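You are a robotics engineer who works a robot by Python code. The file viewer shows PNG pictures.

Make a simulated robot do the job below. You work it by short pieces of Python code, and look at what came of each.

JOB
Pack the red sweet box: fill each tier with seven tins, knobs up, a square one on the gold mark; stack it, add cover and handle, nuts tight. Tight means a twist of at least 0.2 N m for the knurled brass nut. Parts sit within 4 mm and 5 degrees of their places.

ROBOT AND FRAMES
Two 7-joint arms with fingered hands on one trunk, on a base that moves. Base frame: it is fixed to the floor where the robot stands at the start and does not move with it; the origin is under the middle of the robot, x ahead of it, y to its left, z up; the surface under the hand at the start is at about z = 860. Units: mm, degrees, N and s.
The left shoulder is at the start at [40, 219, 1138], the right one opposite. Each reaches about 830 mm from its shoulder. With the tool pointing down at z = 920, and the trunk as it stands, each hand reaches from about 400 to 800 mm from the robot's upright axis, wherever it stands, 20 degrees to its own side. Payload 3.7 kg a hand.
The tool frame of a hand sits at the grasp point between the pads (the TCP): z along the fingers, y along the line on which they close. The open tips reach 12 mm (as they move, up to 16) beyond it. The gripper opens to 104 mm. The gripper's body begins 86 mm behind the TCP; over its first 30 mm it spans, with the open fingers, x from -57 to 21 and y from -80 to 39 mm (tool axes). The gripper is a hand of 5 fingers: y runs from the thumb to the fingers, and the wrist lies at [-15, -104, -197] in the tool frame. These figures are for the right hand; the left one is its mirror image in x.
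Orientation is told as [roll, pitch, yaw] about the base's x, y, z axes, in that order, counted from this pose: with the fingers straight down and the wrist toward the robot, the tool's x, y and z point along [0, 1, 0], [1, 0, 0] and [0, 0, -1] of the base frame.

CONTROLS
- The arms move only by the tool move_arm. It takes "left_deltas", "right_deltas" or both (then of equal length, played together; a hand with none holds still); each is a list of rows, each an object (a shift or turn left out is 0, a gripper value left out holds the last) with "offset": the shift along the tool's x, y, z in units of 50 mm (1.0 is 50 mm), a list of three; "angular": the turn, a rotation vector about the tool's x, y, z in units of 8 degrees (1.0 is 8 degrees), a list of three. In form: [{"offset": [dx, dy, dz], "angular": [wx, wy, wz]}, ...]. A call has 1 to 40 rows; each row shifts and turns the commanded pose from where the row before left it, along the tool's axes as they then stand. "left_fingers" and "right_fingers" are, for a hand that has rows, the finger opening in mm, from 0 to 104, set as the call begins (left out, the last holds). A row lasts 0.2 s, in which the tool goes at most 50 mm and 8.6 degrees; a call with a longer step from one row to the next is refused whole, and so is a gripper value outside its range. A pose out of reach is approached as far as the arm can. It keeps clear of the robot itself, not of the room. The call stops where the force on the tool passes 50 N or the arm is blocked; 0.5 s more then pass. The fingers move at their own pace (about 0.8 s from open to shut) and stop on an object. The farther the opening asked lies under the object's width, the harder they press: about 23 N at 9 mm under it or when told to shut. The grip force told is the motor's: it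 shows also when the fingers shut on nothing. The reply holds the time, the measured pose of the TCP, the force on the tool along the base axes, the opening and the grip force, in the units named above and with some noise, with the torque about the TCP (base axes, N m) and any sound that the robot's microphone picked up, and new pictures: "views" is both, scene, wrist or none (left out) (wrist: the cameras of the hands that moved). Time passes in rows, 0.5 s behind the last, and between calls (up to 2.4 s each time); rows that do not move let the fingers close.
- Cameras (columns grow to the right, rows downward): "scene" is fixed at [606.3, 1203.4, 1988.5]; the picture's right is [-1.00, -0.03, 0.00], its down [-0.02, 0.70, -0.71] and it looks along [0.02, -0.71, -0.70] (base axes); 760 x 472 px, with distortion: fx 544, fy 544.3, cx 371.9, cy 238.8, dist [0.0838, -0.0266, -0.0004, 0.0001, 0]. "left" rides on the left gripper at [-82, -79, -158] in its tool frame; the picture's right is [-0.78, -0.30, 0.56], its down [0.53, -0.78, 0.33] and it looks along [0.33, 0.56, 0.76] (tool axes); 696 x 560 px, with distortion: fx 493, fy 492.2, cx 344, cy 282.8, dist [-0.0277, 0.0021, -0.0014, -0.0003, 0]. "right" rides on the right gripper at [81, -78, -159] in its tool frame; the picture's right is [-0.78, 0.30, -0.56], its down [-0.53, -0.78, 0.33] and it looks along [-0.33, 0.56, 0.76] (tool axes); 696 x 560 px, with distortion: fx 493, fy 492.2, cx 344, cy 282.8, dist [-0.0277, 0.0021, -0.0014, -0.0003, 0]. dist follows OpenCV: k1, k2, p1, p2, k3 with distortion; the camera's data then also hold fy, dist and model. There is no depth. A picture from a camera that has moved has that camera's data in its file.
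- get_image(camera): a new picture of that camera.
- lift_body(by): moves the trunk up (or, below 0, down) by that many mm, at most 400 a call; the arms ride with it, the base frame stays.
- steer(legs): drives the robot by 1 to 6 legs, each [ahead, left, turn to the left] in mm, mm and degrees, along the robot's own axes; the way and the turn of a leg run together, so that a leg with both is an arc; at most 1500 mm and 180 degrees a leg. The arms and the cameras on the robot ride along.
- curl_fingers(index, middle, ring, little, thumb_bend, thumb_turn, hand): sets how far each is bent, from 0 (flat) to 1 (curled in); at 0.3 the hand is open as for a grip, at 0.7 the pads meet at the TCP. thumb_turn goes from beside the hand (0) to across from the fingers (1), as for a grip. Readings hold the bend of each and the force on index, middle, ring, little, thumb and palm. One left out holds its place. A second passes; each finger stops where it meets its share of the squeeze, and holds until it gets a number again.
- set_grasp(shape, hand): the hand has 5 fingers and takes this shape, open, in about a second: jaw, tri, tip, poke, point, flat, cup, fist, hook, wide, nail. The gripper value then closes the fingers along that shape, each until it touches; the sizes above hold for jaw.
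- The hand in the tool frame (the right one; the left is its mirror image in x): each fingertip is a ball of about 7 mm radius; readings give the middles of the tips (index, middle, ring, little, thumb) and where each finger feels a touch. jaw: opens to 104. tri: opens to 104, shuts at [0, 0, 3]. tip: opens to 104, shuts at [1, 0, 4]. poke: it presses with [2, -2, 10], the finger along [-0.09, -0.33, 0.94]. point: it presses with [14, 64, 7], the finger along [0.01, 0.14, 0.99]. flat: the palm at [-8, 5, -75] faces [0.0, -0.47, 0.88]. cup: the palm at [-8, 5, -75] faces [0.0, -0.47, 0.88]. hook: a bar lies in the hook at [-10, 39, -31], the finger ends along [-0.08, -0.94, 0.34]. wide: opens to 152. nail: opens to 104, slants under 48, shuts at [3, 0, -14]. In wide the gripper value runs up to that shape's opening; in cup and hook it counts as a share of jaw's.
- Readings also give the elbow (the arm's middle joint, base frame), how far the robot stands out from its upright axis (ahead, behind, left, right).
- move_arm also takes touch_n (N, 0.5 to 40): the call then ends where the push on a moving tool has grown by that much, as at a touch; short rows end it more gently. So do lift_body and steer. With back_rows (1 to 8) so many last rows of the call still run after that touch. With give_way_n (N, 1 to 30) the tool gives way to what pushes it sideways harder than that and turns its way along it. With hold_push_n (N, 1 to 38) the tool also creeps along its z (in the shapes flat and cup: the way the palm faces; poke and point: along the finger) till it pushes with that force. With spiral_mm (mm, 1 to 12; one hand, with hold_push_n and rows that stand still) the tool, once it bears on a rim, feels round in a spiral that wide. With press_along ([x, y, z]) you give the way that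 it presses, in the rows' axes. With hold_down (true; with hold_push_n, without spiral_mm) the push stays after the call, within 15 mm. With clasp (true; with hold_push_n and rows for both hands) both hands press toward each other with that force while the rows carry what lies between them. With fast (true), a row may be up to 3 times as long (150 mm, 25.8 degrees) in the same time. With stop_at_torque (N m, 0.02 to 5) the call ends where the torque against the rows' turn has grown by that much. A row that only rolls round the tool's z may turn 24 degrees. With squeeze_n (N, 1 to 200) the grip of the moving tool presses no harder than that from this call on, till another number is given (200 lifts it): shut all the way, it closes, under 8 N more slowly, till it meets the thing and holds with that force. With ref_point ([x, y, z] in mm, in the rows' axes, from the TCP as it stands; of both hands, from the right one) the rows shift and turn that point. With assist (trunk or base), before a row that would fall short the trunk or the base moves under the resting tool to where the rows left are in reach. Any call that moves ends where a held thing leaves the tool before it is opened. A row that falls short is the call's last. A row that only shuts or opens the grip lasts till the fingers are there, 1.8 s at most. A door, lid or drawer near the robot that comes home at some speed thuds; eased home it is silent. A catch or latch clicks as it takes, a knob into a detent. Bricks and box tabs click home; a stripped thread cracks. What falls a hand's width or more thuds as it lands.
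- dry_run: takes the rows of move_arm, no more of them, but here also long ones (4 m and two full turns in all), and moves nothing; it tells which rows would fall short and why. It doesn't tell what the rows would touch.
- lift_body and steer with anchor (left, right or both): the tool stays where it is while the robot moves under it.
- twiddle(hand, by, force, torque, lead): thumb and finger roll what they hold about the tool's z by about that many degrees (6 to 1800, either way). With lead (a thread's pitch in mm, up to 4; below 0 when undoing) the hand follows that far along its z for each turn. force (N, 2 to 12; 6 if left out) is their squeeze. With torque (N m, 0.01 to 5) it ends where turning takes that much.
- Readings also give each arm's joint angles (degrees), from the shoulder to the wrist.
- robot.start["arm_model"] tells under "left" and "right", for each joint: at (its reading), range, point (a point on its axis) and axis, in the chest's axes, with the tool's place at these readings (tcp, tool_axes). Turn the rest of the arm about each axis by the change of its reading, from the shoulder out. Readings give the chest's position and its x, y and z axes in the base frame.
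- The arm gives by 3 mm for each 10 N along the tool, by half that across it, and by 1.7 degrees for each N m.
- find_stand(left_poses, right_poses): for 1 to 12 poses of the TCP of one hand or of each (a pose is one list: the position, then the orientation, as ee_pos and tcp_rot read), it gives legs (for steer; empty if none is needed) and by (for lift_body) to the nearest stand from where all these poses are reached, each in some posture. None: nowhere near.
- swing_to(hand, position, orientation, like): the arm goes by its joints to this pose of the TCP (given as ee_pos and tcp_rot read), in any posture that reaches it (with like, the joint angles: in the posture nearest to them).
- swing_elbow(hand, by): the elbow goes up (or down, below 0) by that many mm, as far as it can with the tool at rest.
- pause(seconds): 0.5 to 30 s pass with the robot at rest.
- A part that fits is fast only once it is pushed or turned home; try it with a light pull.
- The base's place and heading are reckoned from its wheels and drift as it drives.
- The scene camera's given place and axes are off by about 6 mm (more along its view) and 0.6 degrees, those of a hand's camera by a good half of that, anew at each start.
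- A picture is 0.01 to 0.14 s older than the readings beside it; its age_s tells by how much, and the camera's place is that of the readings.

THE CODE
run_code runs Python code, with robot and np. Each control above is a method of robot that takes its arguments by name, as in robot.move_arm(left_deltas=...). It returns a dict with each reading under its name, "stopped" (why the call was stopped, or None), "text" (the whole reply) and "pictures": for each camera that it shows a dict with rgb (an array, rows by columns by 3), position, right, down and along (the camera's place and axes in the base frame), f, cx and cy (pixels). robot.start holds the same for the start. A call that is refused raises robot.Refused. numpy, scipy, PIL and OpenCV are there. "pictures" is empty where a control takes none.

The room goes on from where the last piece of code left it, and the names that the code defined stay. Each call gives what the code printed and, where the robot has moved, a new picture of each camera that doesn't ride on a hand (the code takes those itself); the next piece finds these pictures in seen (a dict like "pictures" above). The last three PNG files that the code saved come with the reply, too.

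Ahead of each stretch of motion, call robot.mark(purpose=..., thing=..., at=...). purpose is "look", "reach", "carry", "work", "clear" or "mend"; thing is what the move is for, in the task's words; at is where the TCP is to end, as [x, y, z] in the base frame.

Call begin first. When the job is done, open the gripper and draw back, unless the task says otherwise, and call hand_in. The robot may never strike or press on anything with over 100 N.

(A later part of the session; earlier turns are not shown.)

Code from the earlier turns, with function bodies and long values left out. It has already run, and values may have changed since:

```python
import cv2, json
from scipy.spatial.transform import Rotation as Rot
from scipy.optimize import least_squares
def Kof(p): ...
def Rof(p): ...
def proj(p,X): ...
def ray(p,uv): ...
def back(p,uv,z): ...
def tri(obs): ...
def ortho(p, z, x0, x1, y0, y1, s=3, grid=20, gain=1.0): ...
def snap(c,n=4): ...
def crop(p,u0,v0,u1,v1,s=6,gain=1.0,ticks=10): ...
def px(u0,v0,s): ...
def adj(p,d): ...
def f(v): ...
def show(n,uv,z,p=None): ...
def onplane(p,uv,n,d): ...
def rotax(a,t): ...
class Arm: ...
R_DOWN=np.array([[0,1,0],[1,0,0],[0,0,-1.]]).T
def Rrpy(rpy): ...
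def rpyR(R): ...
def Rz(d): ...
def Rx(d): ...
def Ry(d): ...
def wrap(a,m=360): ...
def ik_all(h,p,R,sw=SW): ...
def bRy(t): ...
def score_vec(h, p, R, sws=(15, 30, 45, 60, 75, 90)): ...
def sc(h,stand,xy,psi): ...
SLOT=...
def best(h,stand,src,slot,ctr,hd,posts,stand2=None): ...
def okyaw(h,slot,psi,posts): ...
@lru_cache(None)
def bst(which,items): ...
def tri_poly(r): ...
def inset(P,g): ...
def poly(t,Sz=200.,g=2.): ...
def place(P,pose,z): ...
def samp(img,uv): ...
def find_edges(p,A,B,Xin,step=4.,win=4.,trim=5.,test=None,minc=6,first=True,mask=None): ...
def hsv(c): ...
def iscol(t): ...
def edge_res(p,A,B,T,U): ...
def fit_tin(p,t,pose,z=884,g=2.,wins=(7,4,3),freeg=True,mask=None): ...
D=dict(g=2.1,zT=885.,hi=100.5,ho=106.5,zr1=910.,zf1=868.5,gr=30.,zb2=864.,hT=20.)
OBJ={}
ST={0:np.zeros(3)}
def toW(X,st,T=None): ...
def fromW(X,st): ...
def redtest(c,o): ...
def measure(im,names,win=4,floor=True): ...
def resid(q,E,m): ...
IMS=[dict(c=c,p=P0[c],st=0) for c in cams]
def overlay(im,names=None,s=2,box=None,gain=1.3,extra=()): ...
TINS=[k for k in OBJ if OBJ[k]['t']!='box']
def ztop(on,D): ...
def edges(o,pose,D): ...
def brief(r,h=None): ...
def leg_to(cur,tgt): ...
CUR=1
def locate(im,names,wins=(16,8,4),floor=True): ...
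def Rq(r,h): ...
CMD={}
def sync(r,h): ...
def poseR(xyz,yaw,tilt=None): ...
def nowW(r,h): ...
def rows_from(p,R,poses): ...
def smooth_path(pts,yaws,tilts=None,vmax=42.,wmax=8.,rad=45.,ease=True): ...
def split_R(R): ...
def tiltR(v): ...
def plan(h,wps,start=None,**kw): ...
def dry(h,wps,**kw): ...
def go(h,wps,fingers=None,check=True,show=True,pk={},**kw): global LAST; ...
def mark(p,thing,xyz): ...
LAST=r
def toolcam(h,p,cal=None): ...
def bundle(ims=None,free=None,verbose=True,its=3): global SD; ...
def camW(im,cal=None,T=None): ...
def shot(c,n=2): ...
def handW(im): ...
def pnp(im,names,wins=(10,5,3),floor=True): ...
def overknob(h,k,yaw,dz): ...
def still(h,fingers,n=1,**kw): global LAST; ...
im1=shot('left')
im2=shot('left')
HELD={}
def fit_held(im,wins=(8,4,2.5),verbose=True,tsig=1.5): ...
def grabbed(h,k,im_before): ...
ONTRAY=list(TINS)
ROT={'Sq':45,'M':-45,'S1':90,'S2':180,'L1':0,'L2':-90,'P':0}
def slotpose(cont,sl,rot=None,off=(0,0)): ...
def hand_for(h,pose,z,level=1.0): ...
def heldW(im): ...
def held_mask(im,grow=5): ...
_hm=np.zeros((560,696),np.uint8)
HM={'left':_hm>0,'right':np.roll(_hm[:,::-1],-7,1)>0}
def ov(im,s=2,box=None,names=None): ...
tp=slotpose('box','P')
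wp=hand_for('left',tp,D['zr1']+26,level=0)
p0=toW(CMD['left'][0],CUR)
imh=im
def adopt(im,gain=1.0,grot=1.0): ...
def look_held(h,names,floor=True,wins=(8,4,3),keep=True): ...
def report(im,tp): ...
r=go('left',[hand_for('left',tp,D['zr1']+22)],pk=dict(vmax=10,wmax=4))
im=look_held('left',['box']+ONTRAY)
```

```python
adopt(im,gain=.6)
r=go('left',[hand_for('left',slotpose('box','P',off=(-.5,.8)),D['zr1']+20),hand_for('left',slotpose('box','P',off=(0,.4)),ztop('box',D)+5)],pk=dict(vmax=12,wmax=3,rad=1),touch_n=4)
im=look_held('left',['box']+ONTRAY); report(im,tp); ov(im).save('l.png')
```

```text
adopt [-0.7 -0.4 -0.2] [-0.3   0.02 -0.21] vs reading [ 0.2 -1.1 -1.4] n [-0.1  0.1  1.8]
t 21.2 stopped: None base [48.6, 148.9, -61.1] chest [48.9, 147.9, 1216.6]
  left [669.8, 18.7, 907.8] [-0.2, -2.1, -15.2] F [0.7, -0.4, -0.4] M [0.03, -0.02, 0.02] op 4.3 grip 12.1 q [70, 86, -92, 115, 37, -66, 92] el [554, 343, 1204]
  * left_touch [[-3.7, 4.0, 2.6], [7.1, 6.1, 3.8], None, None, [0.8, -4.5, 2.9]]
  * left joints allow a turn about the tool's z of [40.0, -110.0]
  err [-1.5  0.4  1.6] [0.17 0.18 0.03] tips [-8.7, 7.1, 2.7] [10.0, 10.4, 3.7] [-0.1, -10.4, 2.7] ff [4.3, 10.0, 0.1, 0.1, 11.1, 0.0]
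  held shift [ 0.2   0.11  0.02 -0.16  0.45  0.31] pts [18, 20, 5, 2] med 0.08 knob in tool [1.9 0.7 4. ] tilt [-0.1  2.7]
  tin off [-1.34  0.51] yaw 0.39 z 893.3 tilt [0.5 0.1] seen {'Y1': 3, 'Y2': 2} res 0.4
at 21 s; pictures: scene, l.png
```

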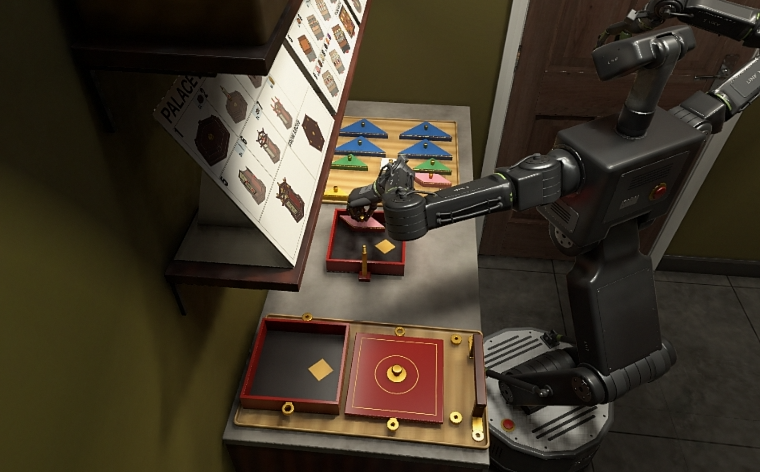

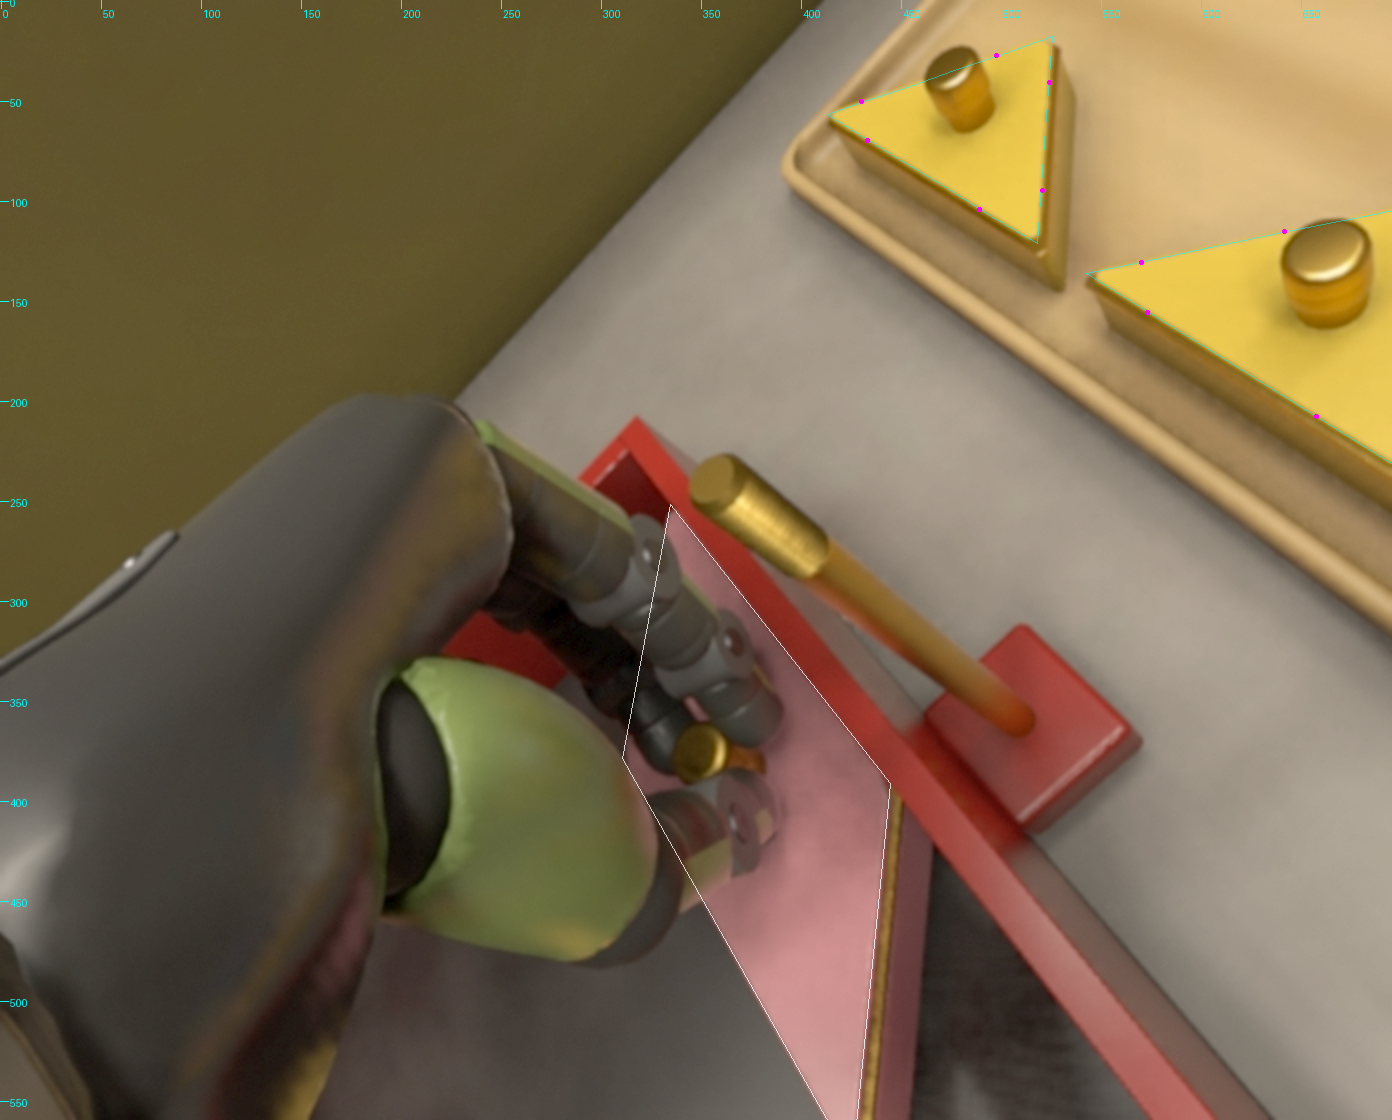

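```python
for i_ in IMS[-3:]: measure(i_,['box'],win=7); print({k:m[:,0].astype(int)[::2].tolist() for k,m in i_['m'].items()})
bundle(); print(OBJ['box']['pose'].round(2))
for i_ in IMS[-3:]: print(i_['n'].round(2),{k:v.round(1).tolist() for k,v in i_['r'].items()})
tp=slotpose('box','P'); report(im,tp)
ov(im,names=['box'],box=(200,180,696,560),s=3).save('l.png')
```

```text
{'box': [6, 8, 14], 'Y1': [0, 1, 2], 'Y2': [0, 2]}
{'box': [6], 'Y1': [0, 1, 2], 'Y2': [0, 2]}
{'Y1': [0, 1, 2], 'Y2': [0, 2]}
n 384 med 0.12 >1px 10
('cal', 'left') [-4.08 -1.35 -1.6  -0.08 -0.22  0.12] [0.73 0.72 1.52 0.09 0.1  0.1 ]
('cal', 'right') [ 1.17  0.51  3.75 -0.01  0.04 -0.25] [1.56 1.51 1.78 0.12 0.13 0.12]
('st', 1) [ 0.81  3.07 -1.28] [1.52 1.6  0.1 ]
{'g': 2.22, 'zT': 885.1, 'hi': 100.98, 'ho': 106.33, 'zr1': 909.71, 'zf1': 866.44, 'gr': 30.33, 'zb2': 864.45, 'hT': 20.0, 'z0': 859.86}
[647.7   85.44  -2.38]
[ 0.75 -0.13  0.57  0.   -0.   -0.01] {'box': [0.2, 0.1, -0.6, -0.6, -0.6, -0.4], 'Y1': [0.2, 0.1, 0.1, 0.0, 0.1, 0.3], 'Y2': [0.0, -0.3, -0.2, 0.1]}
[-0.41  0.61  1.08 -0.    0.   -0.02] {'box': [0.1, -0.2], 'Y1': [0.3, 0.2, 0.2, 0.1, 0.1, 0.3], 'Y2': [0.1, -0.2, -0.0, 0.1]}
[ 0.74 -0.51  0.99  0.02 -0.01  0.  ] {'Y1': [0.3, 0.2, 0.4, 0.2, 0.3, 0.5], 'Y2': [0.1, 0.1, 0.2, 0.1]}
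  tin off [-1.07 -0.2 ] yaw 0.33 z 893.2 tilt [0.5 0.1] seen {'Y1': 3, 'Y2': 2} res 0.26
at 21 s; pictures: l.png
```

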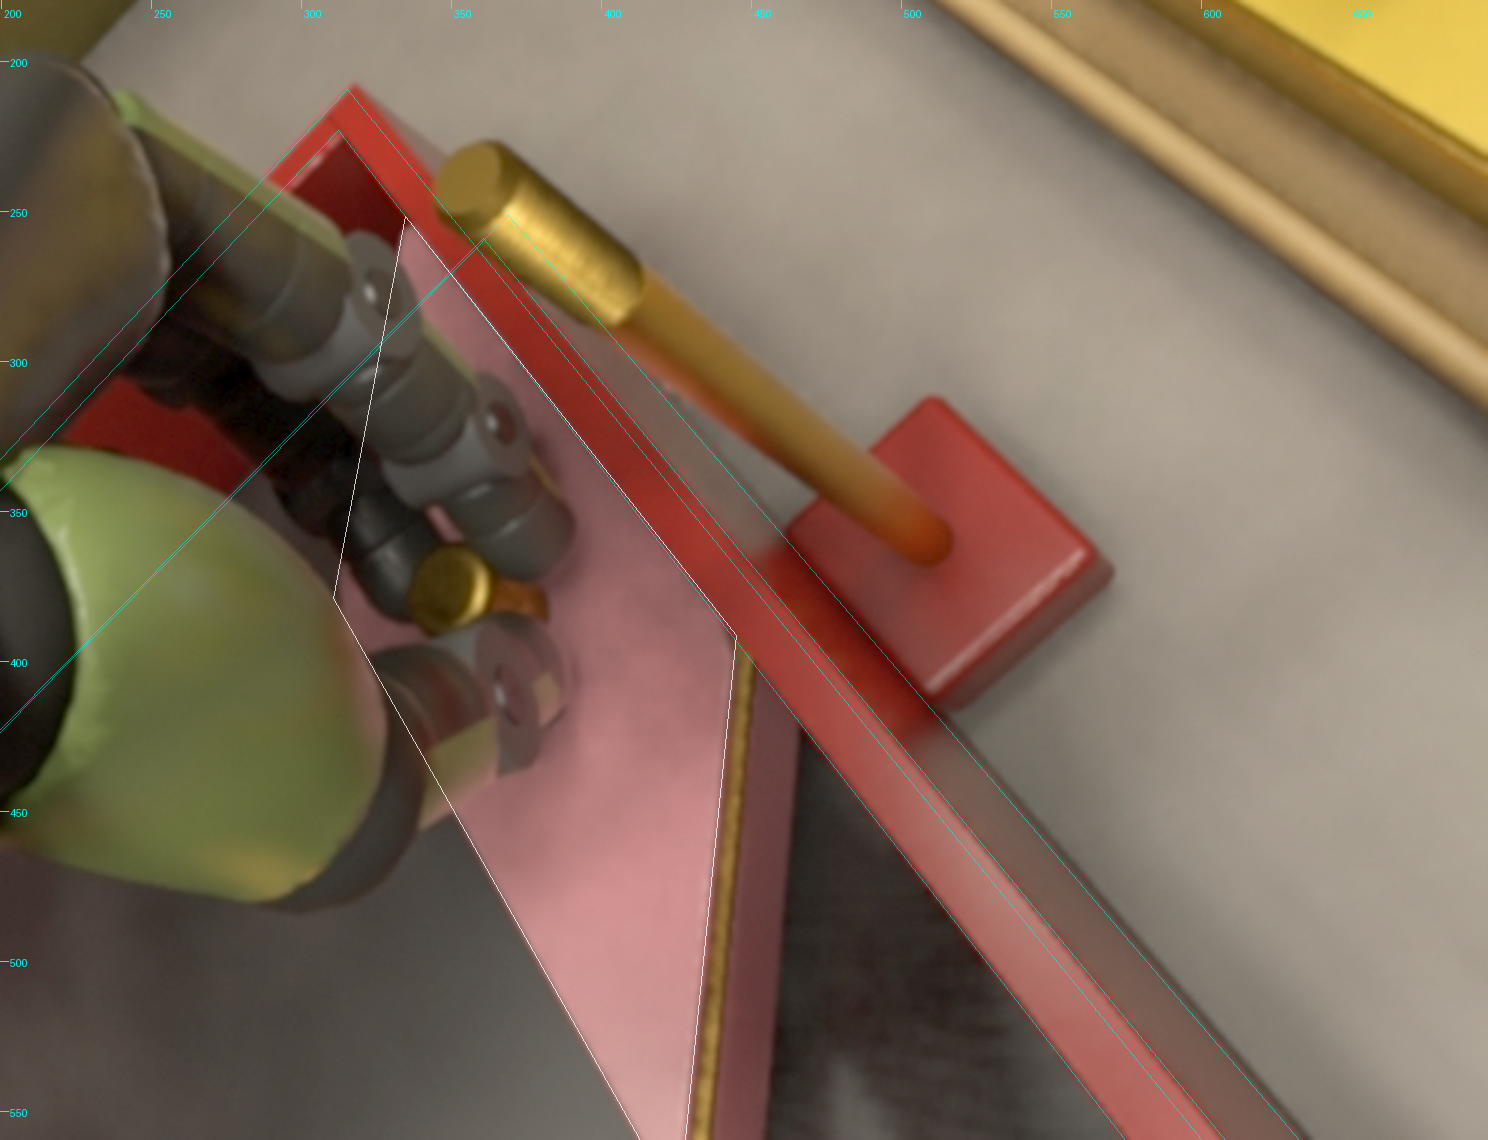

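```python
q=camW(im); E=edges(OBJ['box'],OBJ['box']['pose'],D); A,B,I=E[6]
for tst,mk in ((None,None),(redtest,None),(redtest,im['mask'])):
    T,U=find_edges(q,A,B,I,win=5,test=tst,minc=3,first=False,mask=mk,trim=8); print(len(T),edge_res(q,A,B,T,U).round(1) if len(T) else '')
print(im['p']['rgb'][520,545],im['p']['rgb'][520,565],hsv(im['p']['rgb'][520,545]))
def rimtest(c,o):
    h,s_,v=hsv(c); return (h>340 or h<14) and s_>.25 and v>.25
def floortest(c,o):
    h,s_,v=hsv(c); h2,s2,v2=hsv(o); return (h>340 or h<14) and s_>.5 and s2<s_-.22
def measure(im,names,win=4,floor=True):
    q=camW(im); im.setdefault('m',{}); cp=q['position']; sc_=im['c']=='scene'
    for k in names:
        o=OBJ[k]; E=edges(o,o['pose'],D); ms=[]; bx=o['t']=='box'
        for j,(A,B,I) in enumerate(E):
            test=iscol(o['t']) if not bx else (rimtest if j<8 else floortest if j<16 else iscol('A')); wq=1
            if bx and j<16:
                m=(A+B)/2; nout=m-np.r_[o['pose'][:2],m[2]]; nout/=np.linalg.norm(nout); v=cp-m; facing=v@nout/np.linalg.norm(v)
                if not [facing<-.03 or(facing>.15 and not sc_),facing>.03 or(facing<-.15 and not sc_),facing<-.1 and floor,False][j//4]: continue
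                if (j<4 and facing>0) or (4<=j<8 and facing<0): wq=.4
            if bx and j>=16 and not floor: continue
            T,U=find_edges(q,A,B,I,step=6 if sc_ else 3,win=win,test=test,minc=5 if not bx else 2.5,first=not bx,mask=im.get('mask'),trim=5 if j>=16 or not bx else 6)
            im['p']['_f']=q.get('_f')
            if len(T)<5: continue
            r=edge_res(q,A,B,T,U); bestn=None; Lg=np.linalg.norm(B-A)
            for a in range(0,len(T),max(1,len(T)//8)):
                for b in range(len(T)-1,a+2,-max(1,len(T)//8)):
                    if abs(r[b]-r[a])/((T[b]-T[a])*Lg)>(.2 if not bx else .04): continue
                    ok=abs(r-(r[a]+(r[b]-r[a])*(T-T[a])/(T[b]-T[a])))<.45
                    if bestn is None or ok.sum()>bestn.sum(): bestn=ok
            if bestn is None or bestn.sum()<5: continue
            T,r=T[bestn],r[bestn]; c=np.polyfit(T,r,1)
            for t in (T.mean()-T.std(),T.mean()+T.std()):
                X=A+t*(B-A); u=proj(q,X); d=proj(q,X+(B-A)/Lg)-u; d/=np.linalg.norm(d)
                ms.append([j,t,*(u+np.polyval(c,t)*np.array([-d[1],d[0]])),wq*min(1,(len(T)/18)**.5)])
        if ms: im['m'][k]=np.array(ms)
        else: im['m'].pop(k,None)
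for i_ in [IMS[0],IMS[1]]+IMS[-3:]: measure(i_,['box']+(['tier'] if i_ is IMS[0] else []),win=2 if i_ is IMS[0] else 4)
bundle(); print(OBJ['box']['pose'].round(2),OBJ['tier']['pose'].round(2))
for i_ in [IMS[1]]+IMS[-3:]: print(i_['n'].round(2),list(zip(i_['m']['box'][:,0].astype(int).tolist(),i_['r']['box'].round(1).tolist())))
tp=slotpose('box','P'); report(im,tp)
```

```text
40 [ 1.   1.   0.9  0.8  0.6  0.6  0.6  0.6  0.6  0.4  0.4  0.4  0.6  0.7
 -3.5  0.3  0.2  0.2  0.2  0.4  0.3  0.3  0.4  0.4  0.4  0.4  0.2  0.4
  0.4  0.3  0.3  0.3  0.1 -0.   0.3  0.3  0.2  0.2  0.3  0.3]
5 [1.  1.  0.9 0.7 0.8]
3 [1.  1.  0.9]
[102  46  40] [148  70  64] [5.8064485 0.6078429 0.4      ]
n 394 med 0.12 >1px 9
('cal', 'left') [-4.14 -1.35 -1.74 -0.07 -0.22  0.11] [0.73 0.72 1.61 0.09 0.1  0.1 ]
('cal', 'right') [ 1.21  0.57  3.66 -0.02  0.06 -0.23] [1.56 1.51 1.82 0.12 0.13 0.12]
('st', 1) [ 0.49  2.88 -1.26] [1.49 1.58 0.1 ]
{'g': 2.23, 'zT': 885.2, 'hi': 100.48, 'ho': 107.16, 'zr1': 909.07, 'zf1': 867.39, 'gr': 30.3, 'zb2': 864.31, 'hT': 20.0, 'z0': 859.31}
[647.43  85.11  -2.41] [794.64 502.48  -3.07]
[-0.56  0.29 -0.73  0.    0.   -0.  ] [(0, -0.2), (0, 0.0), (1, 0.3), (1, 0.3), (3, -0.2), (3, -0.3), (4, -0.2), (4, -0.5), (5, 0.2), (5, 0.4), (6, 0.2), (6, -0.4), (7, -0.7), (7, -0.7), (8, 0.2), (8, 0.0), (11, 0.4), (11, 0.3), (16, 0.0), (16, -0.0), (17, -0.0), (17, -0.1), (18, 0.1), (18, 0.1), (19, 0.1), (19, 0.1)]
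[ 0.71 -0.17  0.46  0.01  0.01 -0.02] [(2, -0.4), (2, 0.4), (6, -0.3), (6, -0.1), (8, -0.2), (8, -0.2)]
[-0.4   0.61  1.09 -0.    0.   -0.  ] [(6, 0.2), (6, -0.3), (8, -0.1), (8, 0.0), (11, 0.5), (11, 0.4)]
[ 0.6  -0.47  0.75  0.01 -0.01 -0.01] [(2, -2.6), (2, 0.9), (6, 0.3), (6, -0.1)]
  tin off [-1.16  0.31] yaw 0.38 z 893.4 tilt [0.5 0.1] seen {'Y1': 3, 'Y2': 2, 'box': 2} res 0.8
at 21 s; pictures: none, as the robot has not moved
```

```python
adopt(im,gain=1)
r=go('left',[hand_for('left',tp,ztop('box',D)+2),hand_for('left',tp,ztop('box',D)-2.5)],pk=dict(vmax=2.5,wmax=3,rad=1,ease=False),touch_n=2.5)
im=look_held('left',['box']+ONTRAY); report(im,tp)
```

```text
adopt [-1.9  0.4  1.3] [0.07 0.09 0.1 ] vs reading [-0.4 -0.1 -0.4] n [ 0.6 -0.5  0.7]
t 22.7 stopped: stopped in row 4 (left hand): the force on the tool changed by as much as was asked; the commanded pose now lies on the row's line, as far along as the tool got base [48.6, 148.9, -61.1] chest [48.6, 148.0, 1216.6]
  left [672.5, 18.7, 902.6] [0.0, -2.6, -15.6] F [0.2, 0.2, 0.7] M [0.01, -0.01, -0.01] op 4.7 grip 11.7 q [69, 86, -92, 114, 36, -66, 93] el [552, 336, 1202]
  * left_touch [[-4.0, 3.2, 2.9], [6.1, 5.9, 3.9], None, None, [0.4, -5.4, 2.7]]
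  * left joints allow a turn about the tool's z of [40.0, -110.0]
  * stopped in row 4 (left hand) the force on the tool changed by as much as was asked; the commanded pose now lies on the row's line, as far along as the tool got
  err [2.1 0.4 3.7] [ 0.09  0.09 -0.08] tips [-8.7, 7.1, 2.7] [10.0, 10.4, 3.7] [-0.1, -10.4, 2.7] ff [4.5, 10.1, 0.0, 0.0, 11.4, 0.0]
  held shift [-0.03 -0.3  -0.06  2.18  8.3   3.75] pts [19, 19, 1, 0] med 0.08 knob in tool [1.6 0.7 4.1] tilt [ 0.2 11.2]
  tin off [-0.7  -0.54] yaw 3.79 z 888.2 tilt [ 8.3 -2.4] seen {'box': 2, 'Y1': 3, 'Y2': 2} res 0.31
at 23 s; pictures: scene
```

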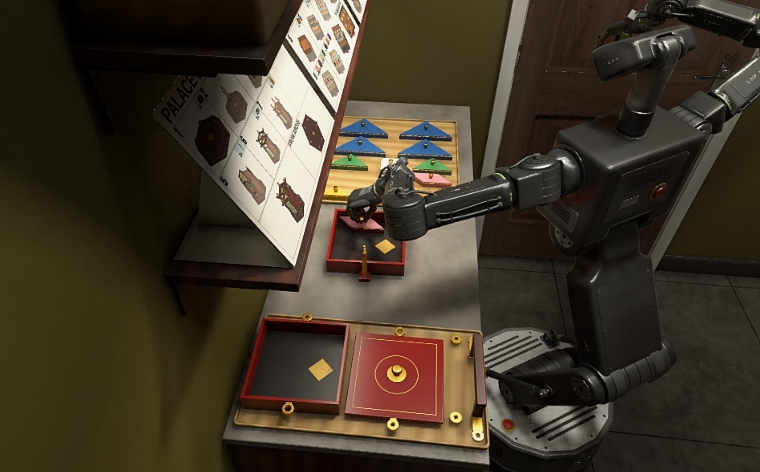

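```python
def fit_held(im,wins=(8,4,2.5),verbose=True,tsig=1.5,occl=None):
    h=im['c']; H=HELD[h]; q=toolcam(h,im['p']); V0=np.c_[poly(H['t'],200,D['g']),np.zeros(3 if H['t'] in'BGY' else 4)]; n=len(V0); x=np.zeros(6); piv=np.array([0,0,10.]); ps=np.array([1.2,1.2,.5,tsig,tsig,6])
    def pose(x):
        R=H['R']@tiltR(x[3:]); return H['p']+H['R']@(piv+x[:3])-R@piv,R
    for w in wins:
        p,R=pose(x); V=V0@R.T+p; M=[find_edges(q,V[i],V[(i+1)%n],V.mean(0),step=2.5,win=w,test=iscol(H['t']),minc=4,mask=occl) for i in range(n)]
        def res(x):
            p,R=pose(x); V=V0@R.T+p
            return np.concatenate([edge_res(q,V[i],V[(i+1)%n],*M[i]) for i in range(n) if len(M[i][0])]+[np.zeros(0)])
        for it in range(2):
            r=res(x); J=np.stack([(res(x+np.eye(6)[a]*.01)-r)/.01 for a in range(6)],1); dx=np.zeros(6)
            for k_ in range(15):
                c=max(.4,w*.6**k_); ww=1/.8**2/(1+((r+J@dx)/c)**2)
                dx=-np.linalg.solve((J*ww[:,None]).T@J+np.diag(1/ps**2),J.T@(ww*r)+x/ps**2)
            x=x+dx
    r=res(x); H['p'],H['R']=pose(x); H['V']=V0@H['R'].T+H['p']; im['held']=(H['p'].copy(),H['R'].copy())
    if verbose: print('  held shift',x.round(2),'pts',[len(m[0]) for m in M],'med',np.median(abs(r)).round(2),'knob in tool',(H['p']+H['R']@piv).round(1),'tilt',np.degrees(H['R'][:2,2]).round(1))
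HELD['left']['p'],HELD['left']['R']=[a.copy() for a in IMS[-2]['held']]
fit_held(im); report(im,tp); ov(im,names=['box'],box=(200,180,600,560),s=3).save('l.png')
```

```text
held shift [ 0.11  0.26  0.02  0.38 -0.02  0.01] pts [18, 19, 0, 2] med 0.09 knob in tool [2.2 0.7 4. ] tilt [-0.4  2.8]
  tin off [ 0.89 -0.24] yaw -0.16 z 888.2 tilt [ 0.  -0.5] seen {'box': 2, 'Y1': 3, 'Y2': 2} res 0.31
at 23 s; pictures: l.png
```

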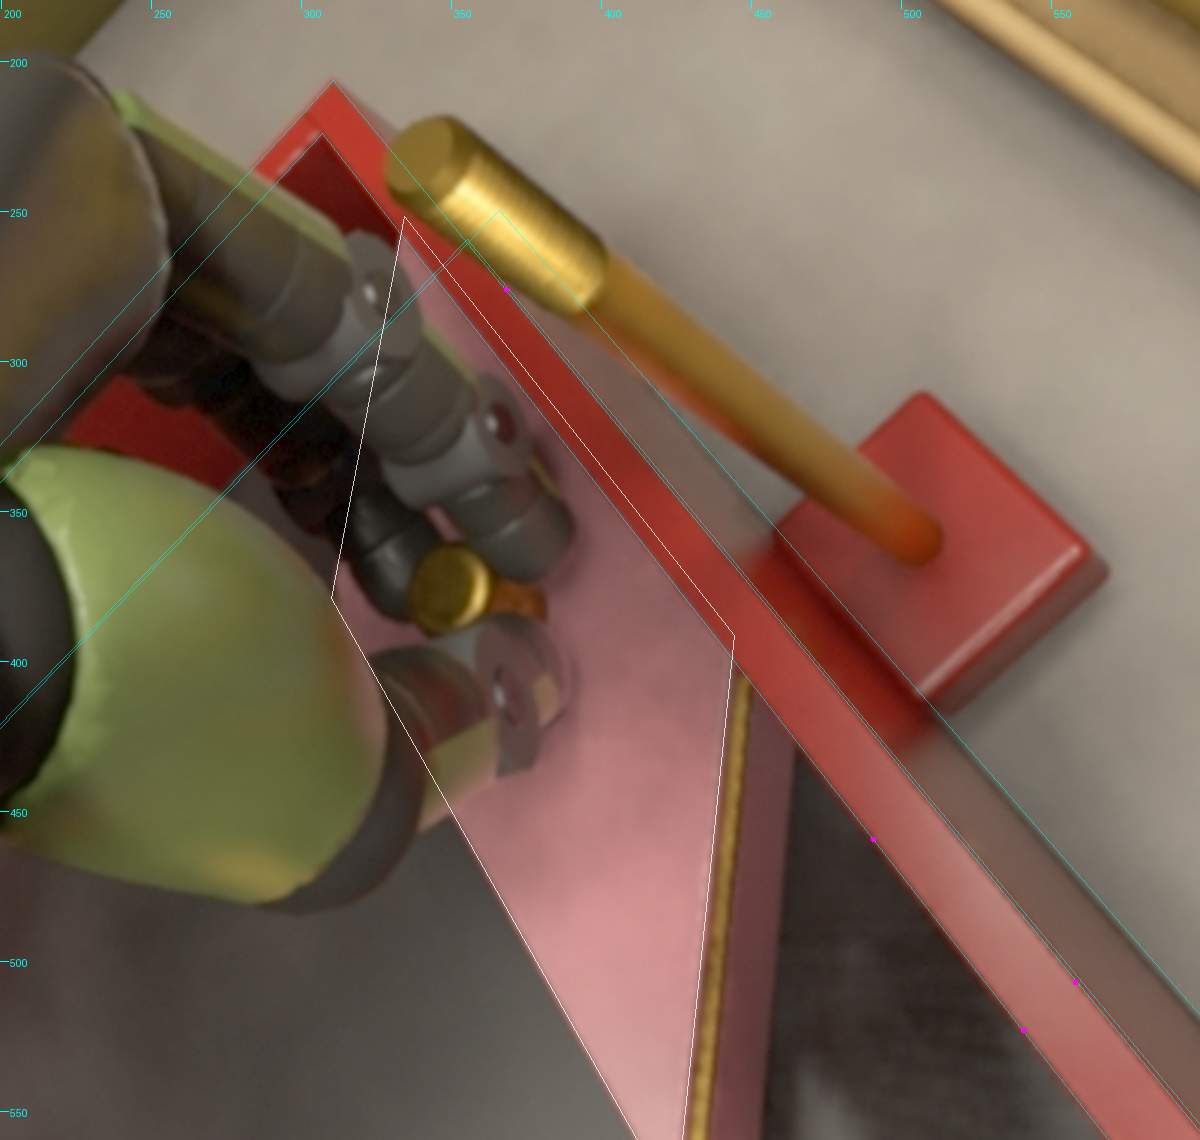

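```python
IMS.pop()
mark('clear','pink tin in the lower tier',toW(CMD['left'][0],CUR)+[0,0,60])
r=still('left',24)
im=shot('left'); fit_held(im); im['mask']=HM['left']|held_mask(im); pnp(im,['box']+ONTRAY,wins=(5,3)); report(im,tp); ov(im,names=['box'],box=(200,180,600,560),s=3).save('l.png')
```

```text
t 24.2 stopped: None base [48.6, 148.9, -61.1] chest [48.7, 147.9, 1216.6]
  left [672.6, 18.5, 902.4] [0.0, -2.6, -15.6] F [0.6, 0.3, -0.3] M [-0.02, 0.02, -0.02] op 25.7 grip 0.0 q [69, 86, -92, 114, 36, -65, 93] el [552, 336, 1202]
  * left_mean force [-0.03, 0.17, 0.25]
  * right_mean force [0.23, -0.19, -0.19]
  * left joints allow a turn about the tool's z of [40.0, -110.0]
  tips [-8.2, 19.2, 3.9] [9.0, 20.5, 4.1] [1.1, -19.5, 2.6] ff [0.0, 0.1, 0.0, 0.1, 0.0, 0.0]
  held shift [ 0.01  0.18  0.01 -0.04  0.06 -0.04] pts [15, 20, 0, 0] med 0.09 knob in tool [2.3 0.7 4. ] tilt [-0.4  2.8]
  tin off [ 1.03 -0.26] yaw -0.21 z 887.9 tilt [ 0.1 -0.5] seen {'box': 2, 'Y1': 3, 'Y2': 2} res 0.29
at 24 s; pictures: scene, l.png
```

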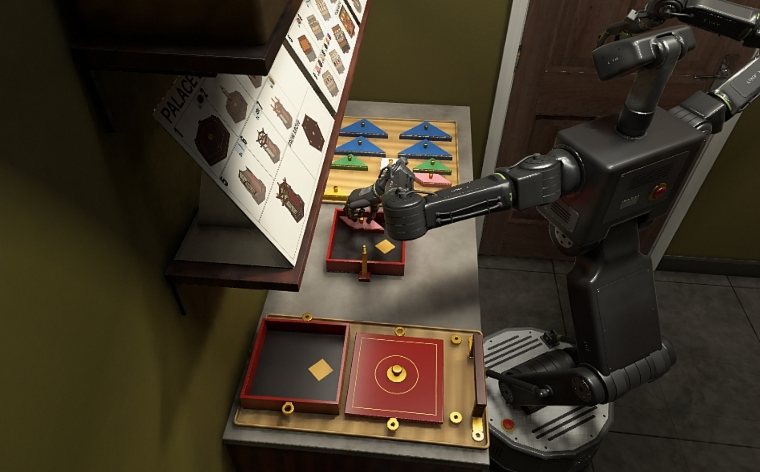

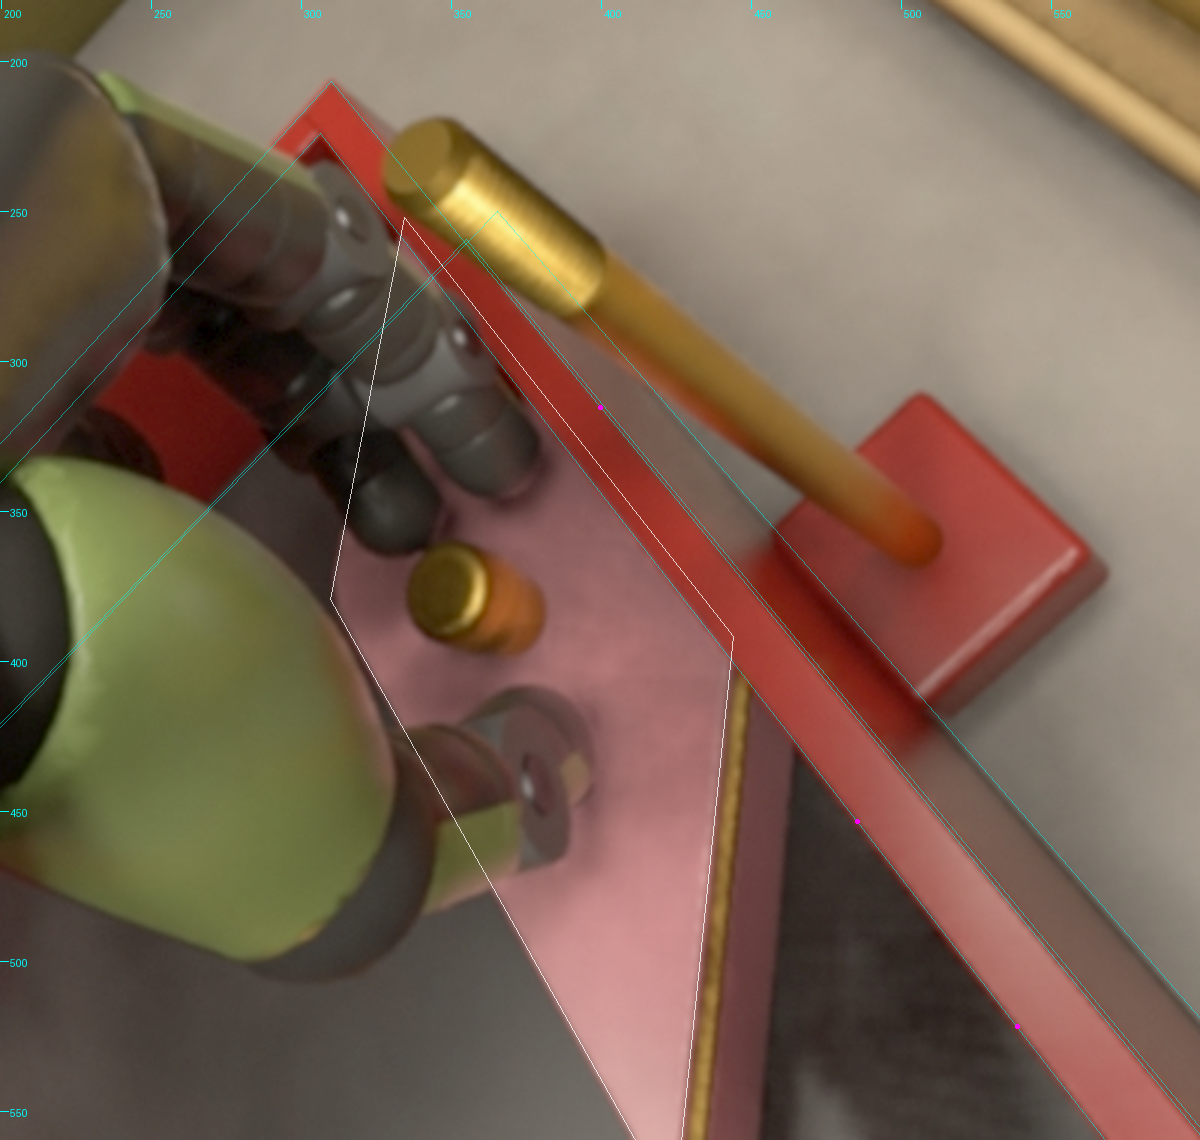

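```python
def released(h,im,cont,sl):
    p,yaw,t=heldW(im); k=cont+'_'+sl; OBJ[k]=dict(t=HELD[h]['t'],pose=np.r_[p[:2],yaw],on=cont); OBJ[k]['p0']=OBJ[k]['pose'].copy(); IN[cont].append(k); del HELD[h]
IN={'box':[],'tier':[]}
released('left',im,'box','P'); adopt(im)
stB=(48.6+ST[1][0],148.9+ST[1][1],-61.1+ST[1][2],90)
for sl,s_ in (('L1','Bn1'),('P','Pn'),('Sq','W2'),('Sq','W1'),('S2','Y3'),('S2','Y4'),('M','Gn'),('M','Gf'),('S1','Y2')):
    print(sl,s_,best('left',stB,s_,sl,OBJ['tier']['pose'][:2],-3.1,False))
def tryplan(h,k,cont,sl,ya,rot):
    a=overknob(h,k,ya,14); tp=slotpose(cont,sl,rot); b=np.r_[tp[:2],ztop(cont,D)+14]; p0=toW(CMD[h][0],CUR); y0=split_R(CMD[h][1])[0]
    wps=[(np.r_[p0[:2],1020],y0),(np.r_[a[:2],1000],ya),(a,ya),(np.r_[a[:2],1030],ya),(np.r_[b[:2],1020],ya+rot),(b,ya+rot)]
    rows,poses=plan(h,wps,rad=1,ease=False,vmax=110,wmax=20); t=robot.dry_run(**{h+'_deltas':rows})['text'].split('\n')[0]; print(k,sl,ya,len(rows),t[:330])
for ya in (-15,-5,5): tryplan('left','Bn1','tier','L1',ya,0)
for ya in (-10,0): tryplan('left','Gn','tier','M',ya,-45)
tryplan('left','Pn','tier','P',-165,180);tryplan('left','Pn','tier','P',-15,0)
tryplan('left','Y3','tier','S2',-160,180);tryplan('left','Y2','tier','S1',-18,90);tryplan('left','W2','tier','Sq',-30,45)
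```

```text
adopt [-1.2 -1.2 -0.7] [ 0.06  0.   -0.1 ] vs reading [-1.3 -1.  -0.5] n [0.1 0.5 1.2]
L1 Bn1 (11, -10, -10)
P Pn (35, -170, 10)
Sq W2 (32, -35, 10)
Sq W1 (32, -125, 10)
S2 Y3 (34, -160, 20)
S2 Y4 (36, -175, 5)
M Gn (14, -5, -50)
M Gf (2, -45, -90)
S1 Y2 (21, -25, 65)
Bn1 L1 -15 18 every row is in reach
Bn1 L1 -5 18 every row is in reach
Bn1 L1 5 18 every row is in reach
Gn M -10 15 every row is in reach
Gn M 0 15 every row is in reach
Pn P -165 21 every row is in reach
Pn P -15 14 every row is in reach
Y3 S2 -160 21 every row is in reach
Y2 S1 -18 12 every row is in reach
W2 Sq -30 15 every row is in reach
at 24 s; pictures: scene
```

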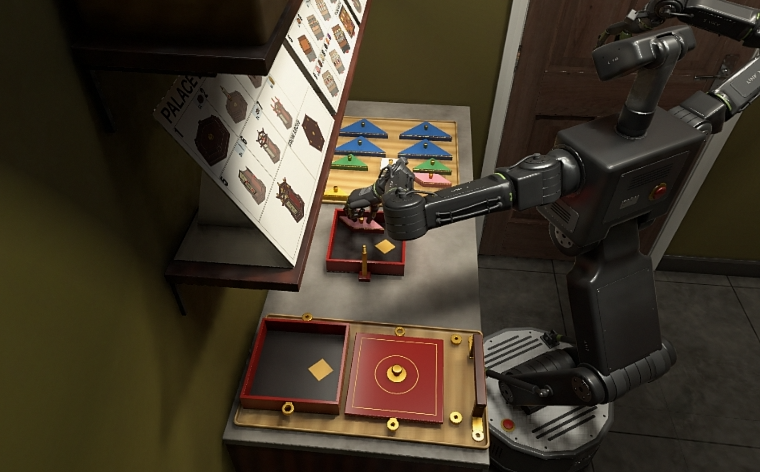

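```python
KT={'left':np.array([0.,.5]),'right':np.array([0.,.5])}
NAME={'B':'large blue tin','G':'green tin','Y':'small yellow tin','W':'white square tin','P':'pink tin'}; CN={'box':'lower tier','tier':'upper tier'}
def cur(h):
    p,R=CMD[h]; y,t=split_R(Rz(ST[CUR][2])@R); hd=LAST['robot x, y, heading'][2]+(15 if h=='left' else -15); return toW(p,CUR),hd+wrap(y-hd),t
def via(p0,y0,p1,y1,mids):
    P=[np.array(p0)]+[np.array(m,float) for m in mids]+[np.array(p1)]; c=np.r_[0,np.cumsum([np.linalg.norm((b-a)[:2])+.3*abs((b-a)[2]) for a,b in zip(P,P[1:])])]
    return [(P[i],y0+(y1-y0)*c[i]/c[-1]) for i in range(1,len(P))]
def visible(im,names):
    q=camW(im); out=[]
    for k in names:
        u=proj(q,np.r_[OBJ[k]['pose'][:2],885]); 
        if OBJ[k]['t']=='box' and np.linalg.norm(q['position'][:2]-OBJ[k]['pose'][:2])<450 or(-120<u[0]<816 and -120<u[1]<680): out.append(k)
    return out
def reach(h,k,yaw,mids=(),up=70,fingers=28):
    p0,y0,t0=cur(h); a=overknob(h,k,yaw,42); mark('reach',NAME[k[0]],overknob(h,k,yaw,14))
    s0=p0+[0,0,up]; wps=([(s0,y0)] if up else [])+via(s0,y0,a+[0,0,35],yaw,mids)+[(a,yaw)]
    go(h,wps,fingers=fingers,show=False); brief1(h)
def brief1(h):
    r=LAST; print(' t',r['clock'],'STOP '+r['stopped'][:90] if r['stopped'] else '','F',r[h+'_force'],'op',r[h+'_opening'],'ff',[r[h+'_finger forces'][i] for i in(0,1,2,3,4,5)],'q',np.round(r[h+'_joint angles']).astype(int).tolist(),'el',np.round(toW(r[h+'_elbow'],CUR)).astype(int).tolist(),[ (k,v) for k,v in r.items() if 'sound' in k or 'heard' in k or 'micro' in k])
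def seen_(im): return {k:len(m)//2 for k,m in im['m'].items()}
def rms(im): return np.round(np.sqrt(np.mean(np.concatenate([im['r'][k] for k in im['m']])**2)),2)
def look_tray(h,wins=(12,5,3),keep=True):
    im=shot(h); im['mask']=HM[h]; pnp(im,visible(im,ONTRAY),wins=wins)
    if keep: IMS.append(im)
    return im
def refine(n=8,objs=True):
    ims=IMS[-n:]; bundle(ims,free=lambda b:b[0]=='n',verbose=False)
def grasp(h,k,yaw,sq=12,dz=14):
    global LAST
    im=look_tray(h); bundle(verbose=False,its=1); print('  seen',seen_(im),rms(im)); assert k in im['m'] and rms(im)<.8
    adopt(im); go(h,[(overknob(h,k,yaw,dz+12),yaw),(overknob(h,k,yaw,dz),yaw)],pk=dict(vmax=16,rad=8),show=False)
    im1=look_tray(h,wins=(6,3),keep=False); e=handW(im1)[0]-overknob(h,k,yaw,dz); print('  at knob, off',e.round(1),seen_(im1),rms(im1)); brief1(h)
    if np.linalg.norm(e[:2])>2.5 or e[2]>3: raise RuntimeError('off')
    LAST=robot.move_arm(**{h+'_deltas':[{}],h+'_fingers':0},squeeze_n=sq); brief1(h)
    grabbed(h,k,im1); im2=shot(h); fit_held(im2); return im2
reach('left','Bn1',-10,mids=[(650,-40,1025)],up=110)
im=grasp('left','Bn1',-10); ov(im,names=[],s=1).save('l.png')
```

```text
t 27.8  F [0.1, -0.3, 0.5] op 29.0 ff [0.0, 0.1, 0.0, 0.0, 0.0, 0.0] q [79, 3, -84, 42, 42, -87, 94] el [400, -59, 1156] []
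  seen {'Y1': 1, 'Gf': 3, 'Pn': 1, 'Gn': 2, 'Bn1': 3, 'Bf1': 3, 'Bf2': 2, 'Bn2': 2} 0.23
  adopt [ 0.9 -1.3  3.1] [-0.01  0.16  0.24] vs reading [-0.5 -0.5 -0.4] n [-0.2 -1.  -0.3]
  at knob, off [ 1.8  0.8 -1.6] {'Y1': 3, 'Gf': 3, 'Gn': 2, 'Bn1': 3, 'Bf1': 3, 'Bf2': 2, 'Bn2': 2} 0.37
 t 29.8  F [0.3, -0.2, 0.4] op 29.0 ff [0.0, 0.0, 0.0, 0.1, 0.1, 0.0] q [76, 2, -86, 40, 42, -83, 95] el [395, -58, 1148] []
 t 31.3  F [-0.7, 0.9, 0.1] op 5.5 ff [4.0, 4.1, 0.0, 0.0, 6.1, 0.0] q [76, 2, -86, 40, 42, -83, 95] el [401, -59, 1144] []
  held shift [ 0.7  -0.56 -0.19 -1.18 -0.48 -0.14] pts [20, 35, 24] med 0.12 knob in tool [-1.6 -0.4  2.6] tilt [ 1.2 -0.7]
at 31 s; pictures: scene, l.png
```

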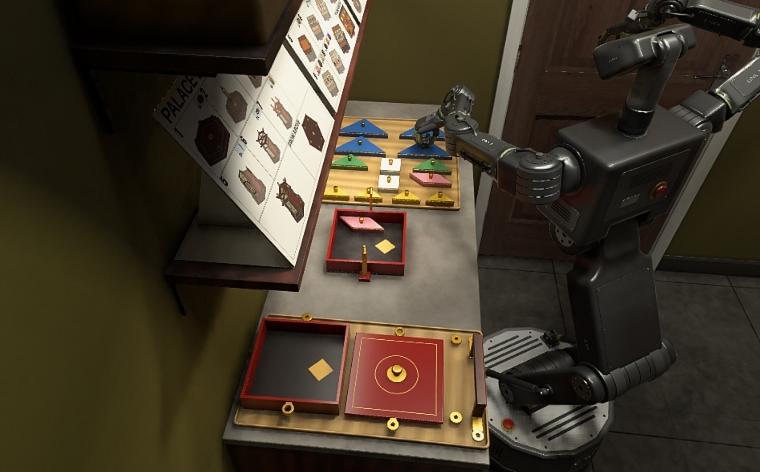

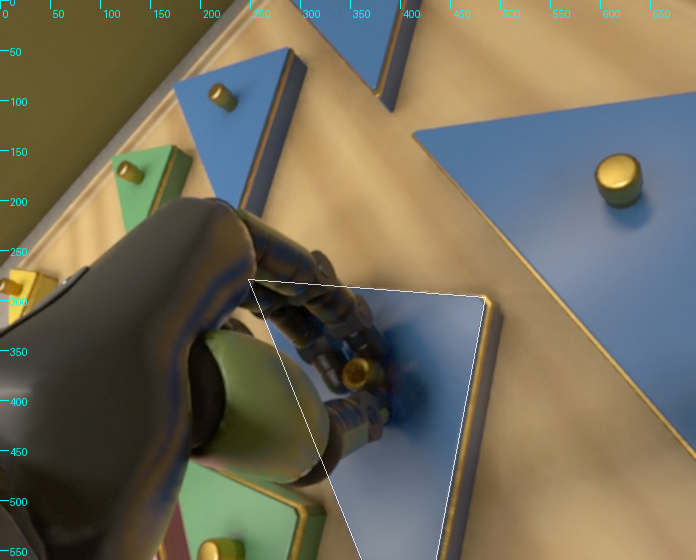

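```python
def zrim(cont): return D['zr1']+(0 if cont=='box' else D['zb2']-D['z0'])
def look_place(h,cont,tp,wins=(10,5,3),floor=True,occl=True,keep=True):
    im=shot(h); om=None
    if occl and HELD[h].get('low'):
        q=camW(im); om=np.zeros((560,696),np.uint8); E=edges(OBJ[cont],OBJ[cont]['pose'],D)
        for i in range(4):
            P_=np.r_[np.linspace(E[i,0],E[i,1],30),np.linspace(E[4+i,1],E[4+i,0],30)]; u=proj(q,P_); u=u[u[:,0]>-5000]
            if len(u)>3: cv2.fillPoly(om,[u.astype(np.int32)],1)
        om=cv2.dilate(om,np.ones((15,15),np.uint8))>0
    fit_held(im,wins=(14,7,4,2.5) if not HELD[h].get('low') else (6,4,2.5),occl=om); im['mask']=HM[h]|held_mask(im)
    pnp(im,[cont]+IN[cont]+(visible(im,ONTRAY) if cont=='box' else []),wins=wins,floor=floor)
    if keep: IMS.append(im)
    report(im,tp); return im
def carry(h,cont,sl,rot,mids,up=70,clear=8,zc=None):
    p0,y0,t0=cur(h); tp=slotpose(cont,sl,rot); wp=hand_for(h,tp,zrim(cont)+20+clear,level=0)
    mark('carry',NAME[HELD[h]['t']]+' into the '+CN[cont],hand_for(h,tp,ztop(cont,D))[0])
    s0=p0+[0,0,up]; top=np.r_[wp[0][:2],zc or wp[0][2]+40]
    go(h,[(s0,y0)]+via(s0,y0,top,wp[1],mids)+[wp],show=False); brief1(h)
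    return look_place(h,cont,tp)
im=carry('left','tier','L1',0,mids=[(600,-170,1040),(710,90,1045),(780,330,1035)])
ov(im).save('l.png')
```

```text
t 38.2  F [-0.9, 0.1, -2.0] op 2.2 ff [11.3, 6.0, 0.0, 0.0, 9.4, 0.1] q [108, 124, -98, 42, 100, -56, -37] el [429, 482, 1170] []
  held shift [ 2.9  -0.74 -0.34 -2.49  5.59 -6.04] pts [12, 31, 28] med 0.18 knob in tool [-2.   2.6  2.9] tilt [4.  4.7]
  tin off [0.62 1.91] yaw -6.59 z 937.5 tilt [5.3 3.4] seen {'tier': 10} res 0.53
at 38 s; pictures: scene, l.png
```

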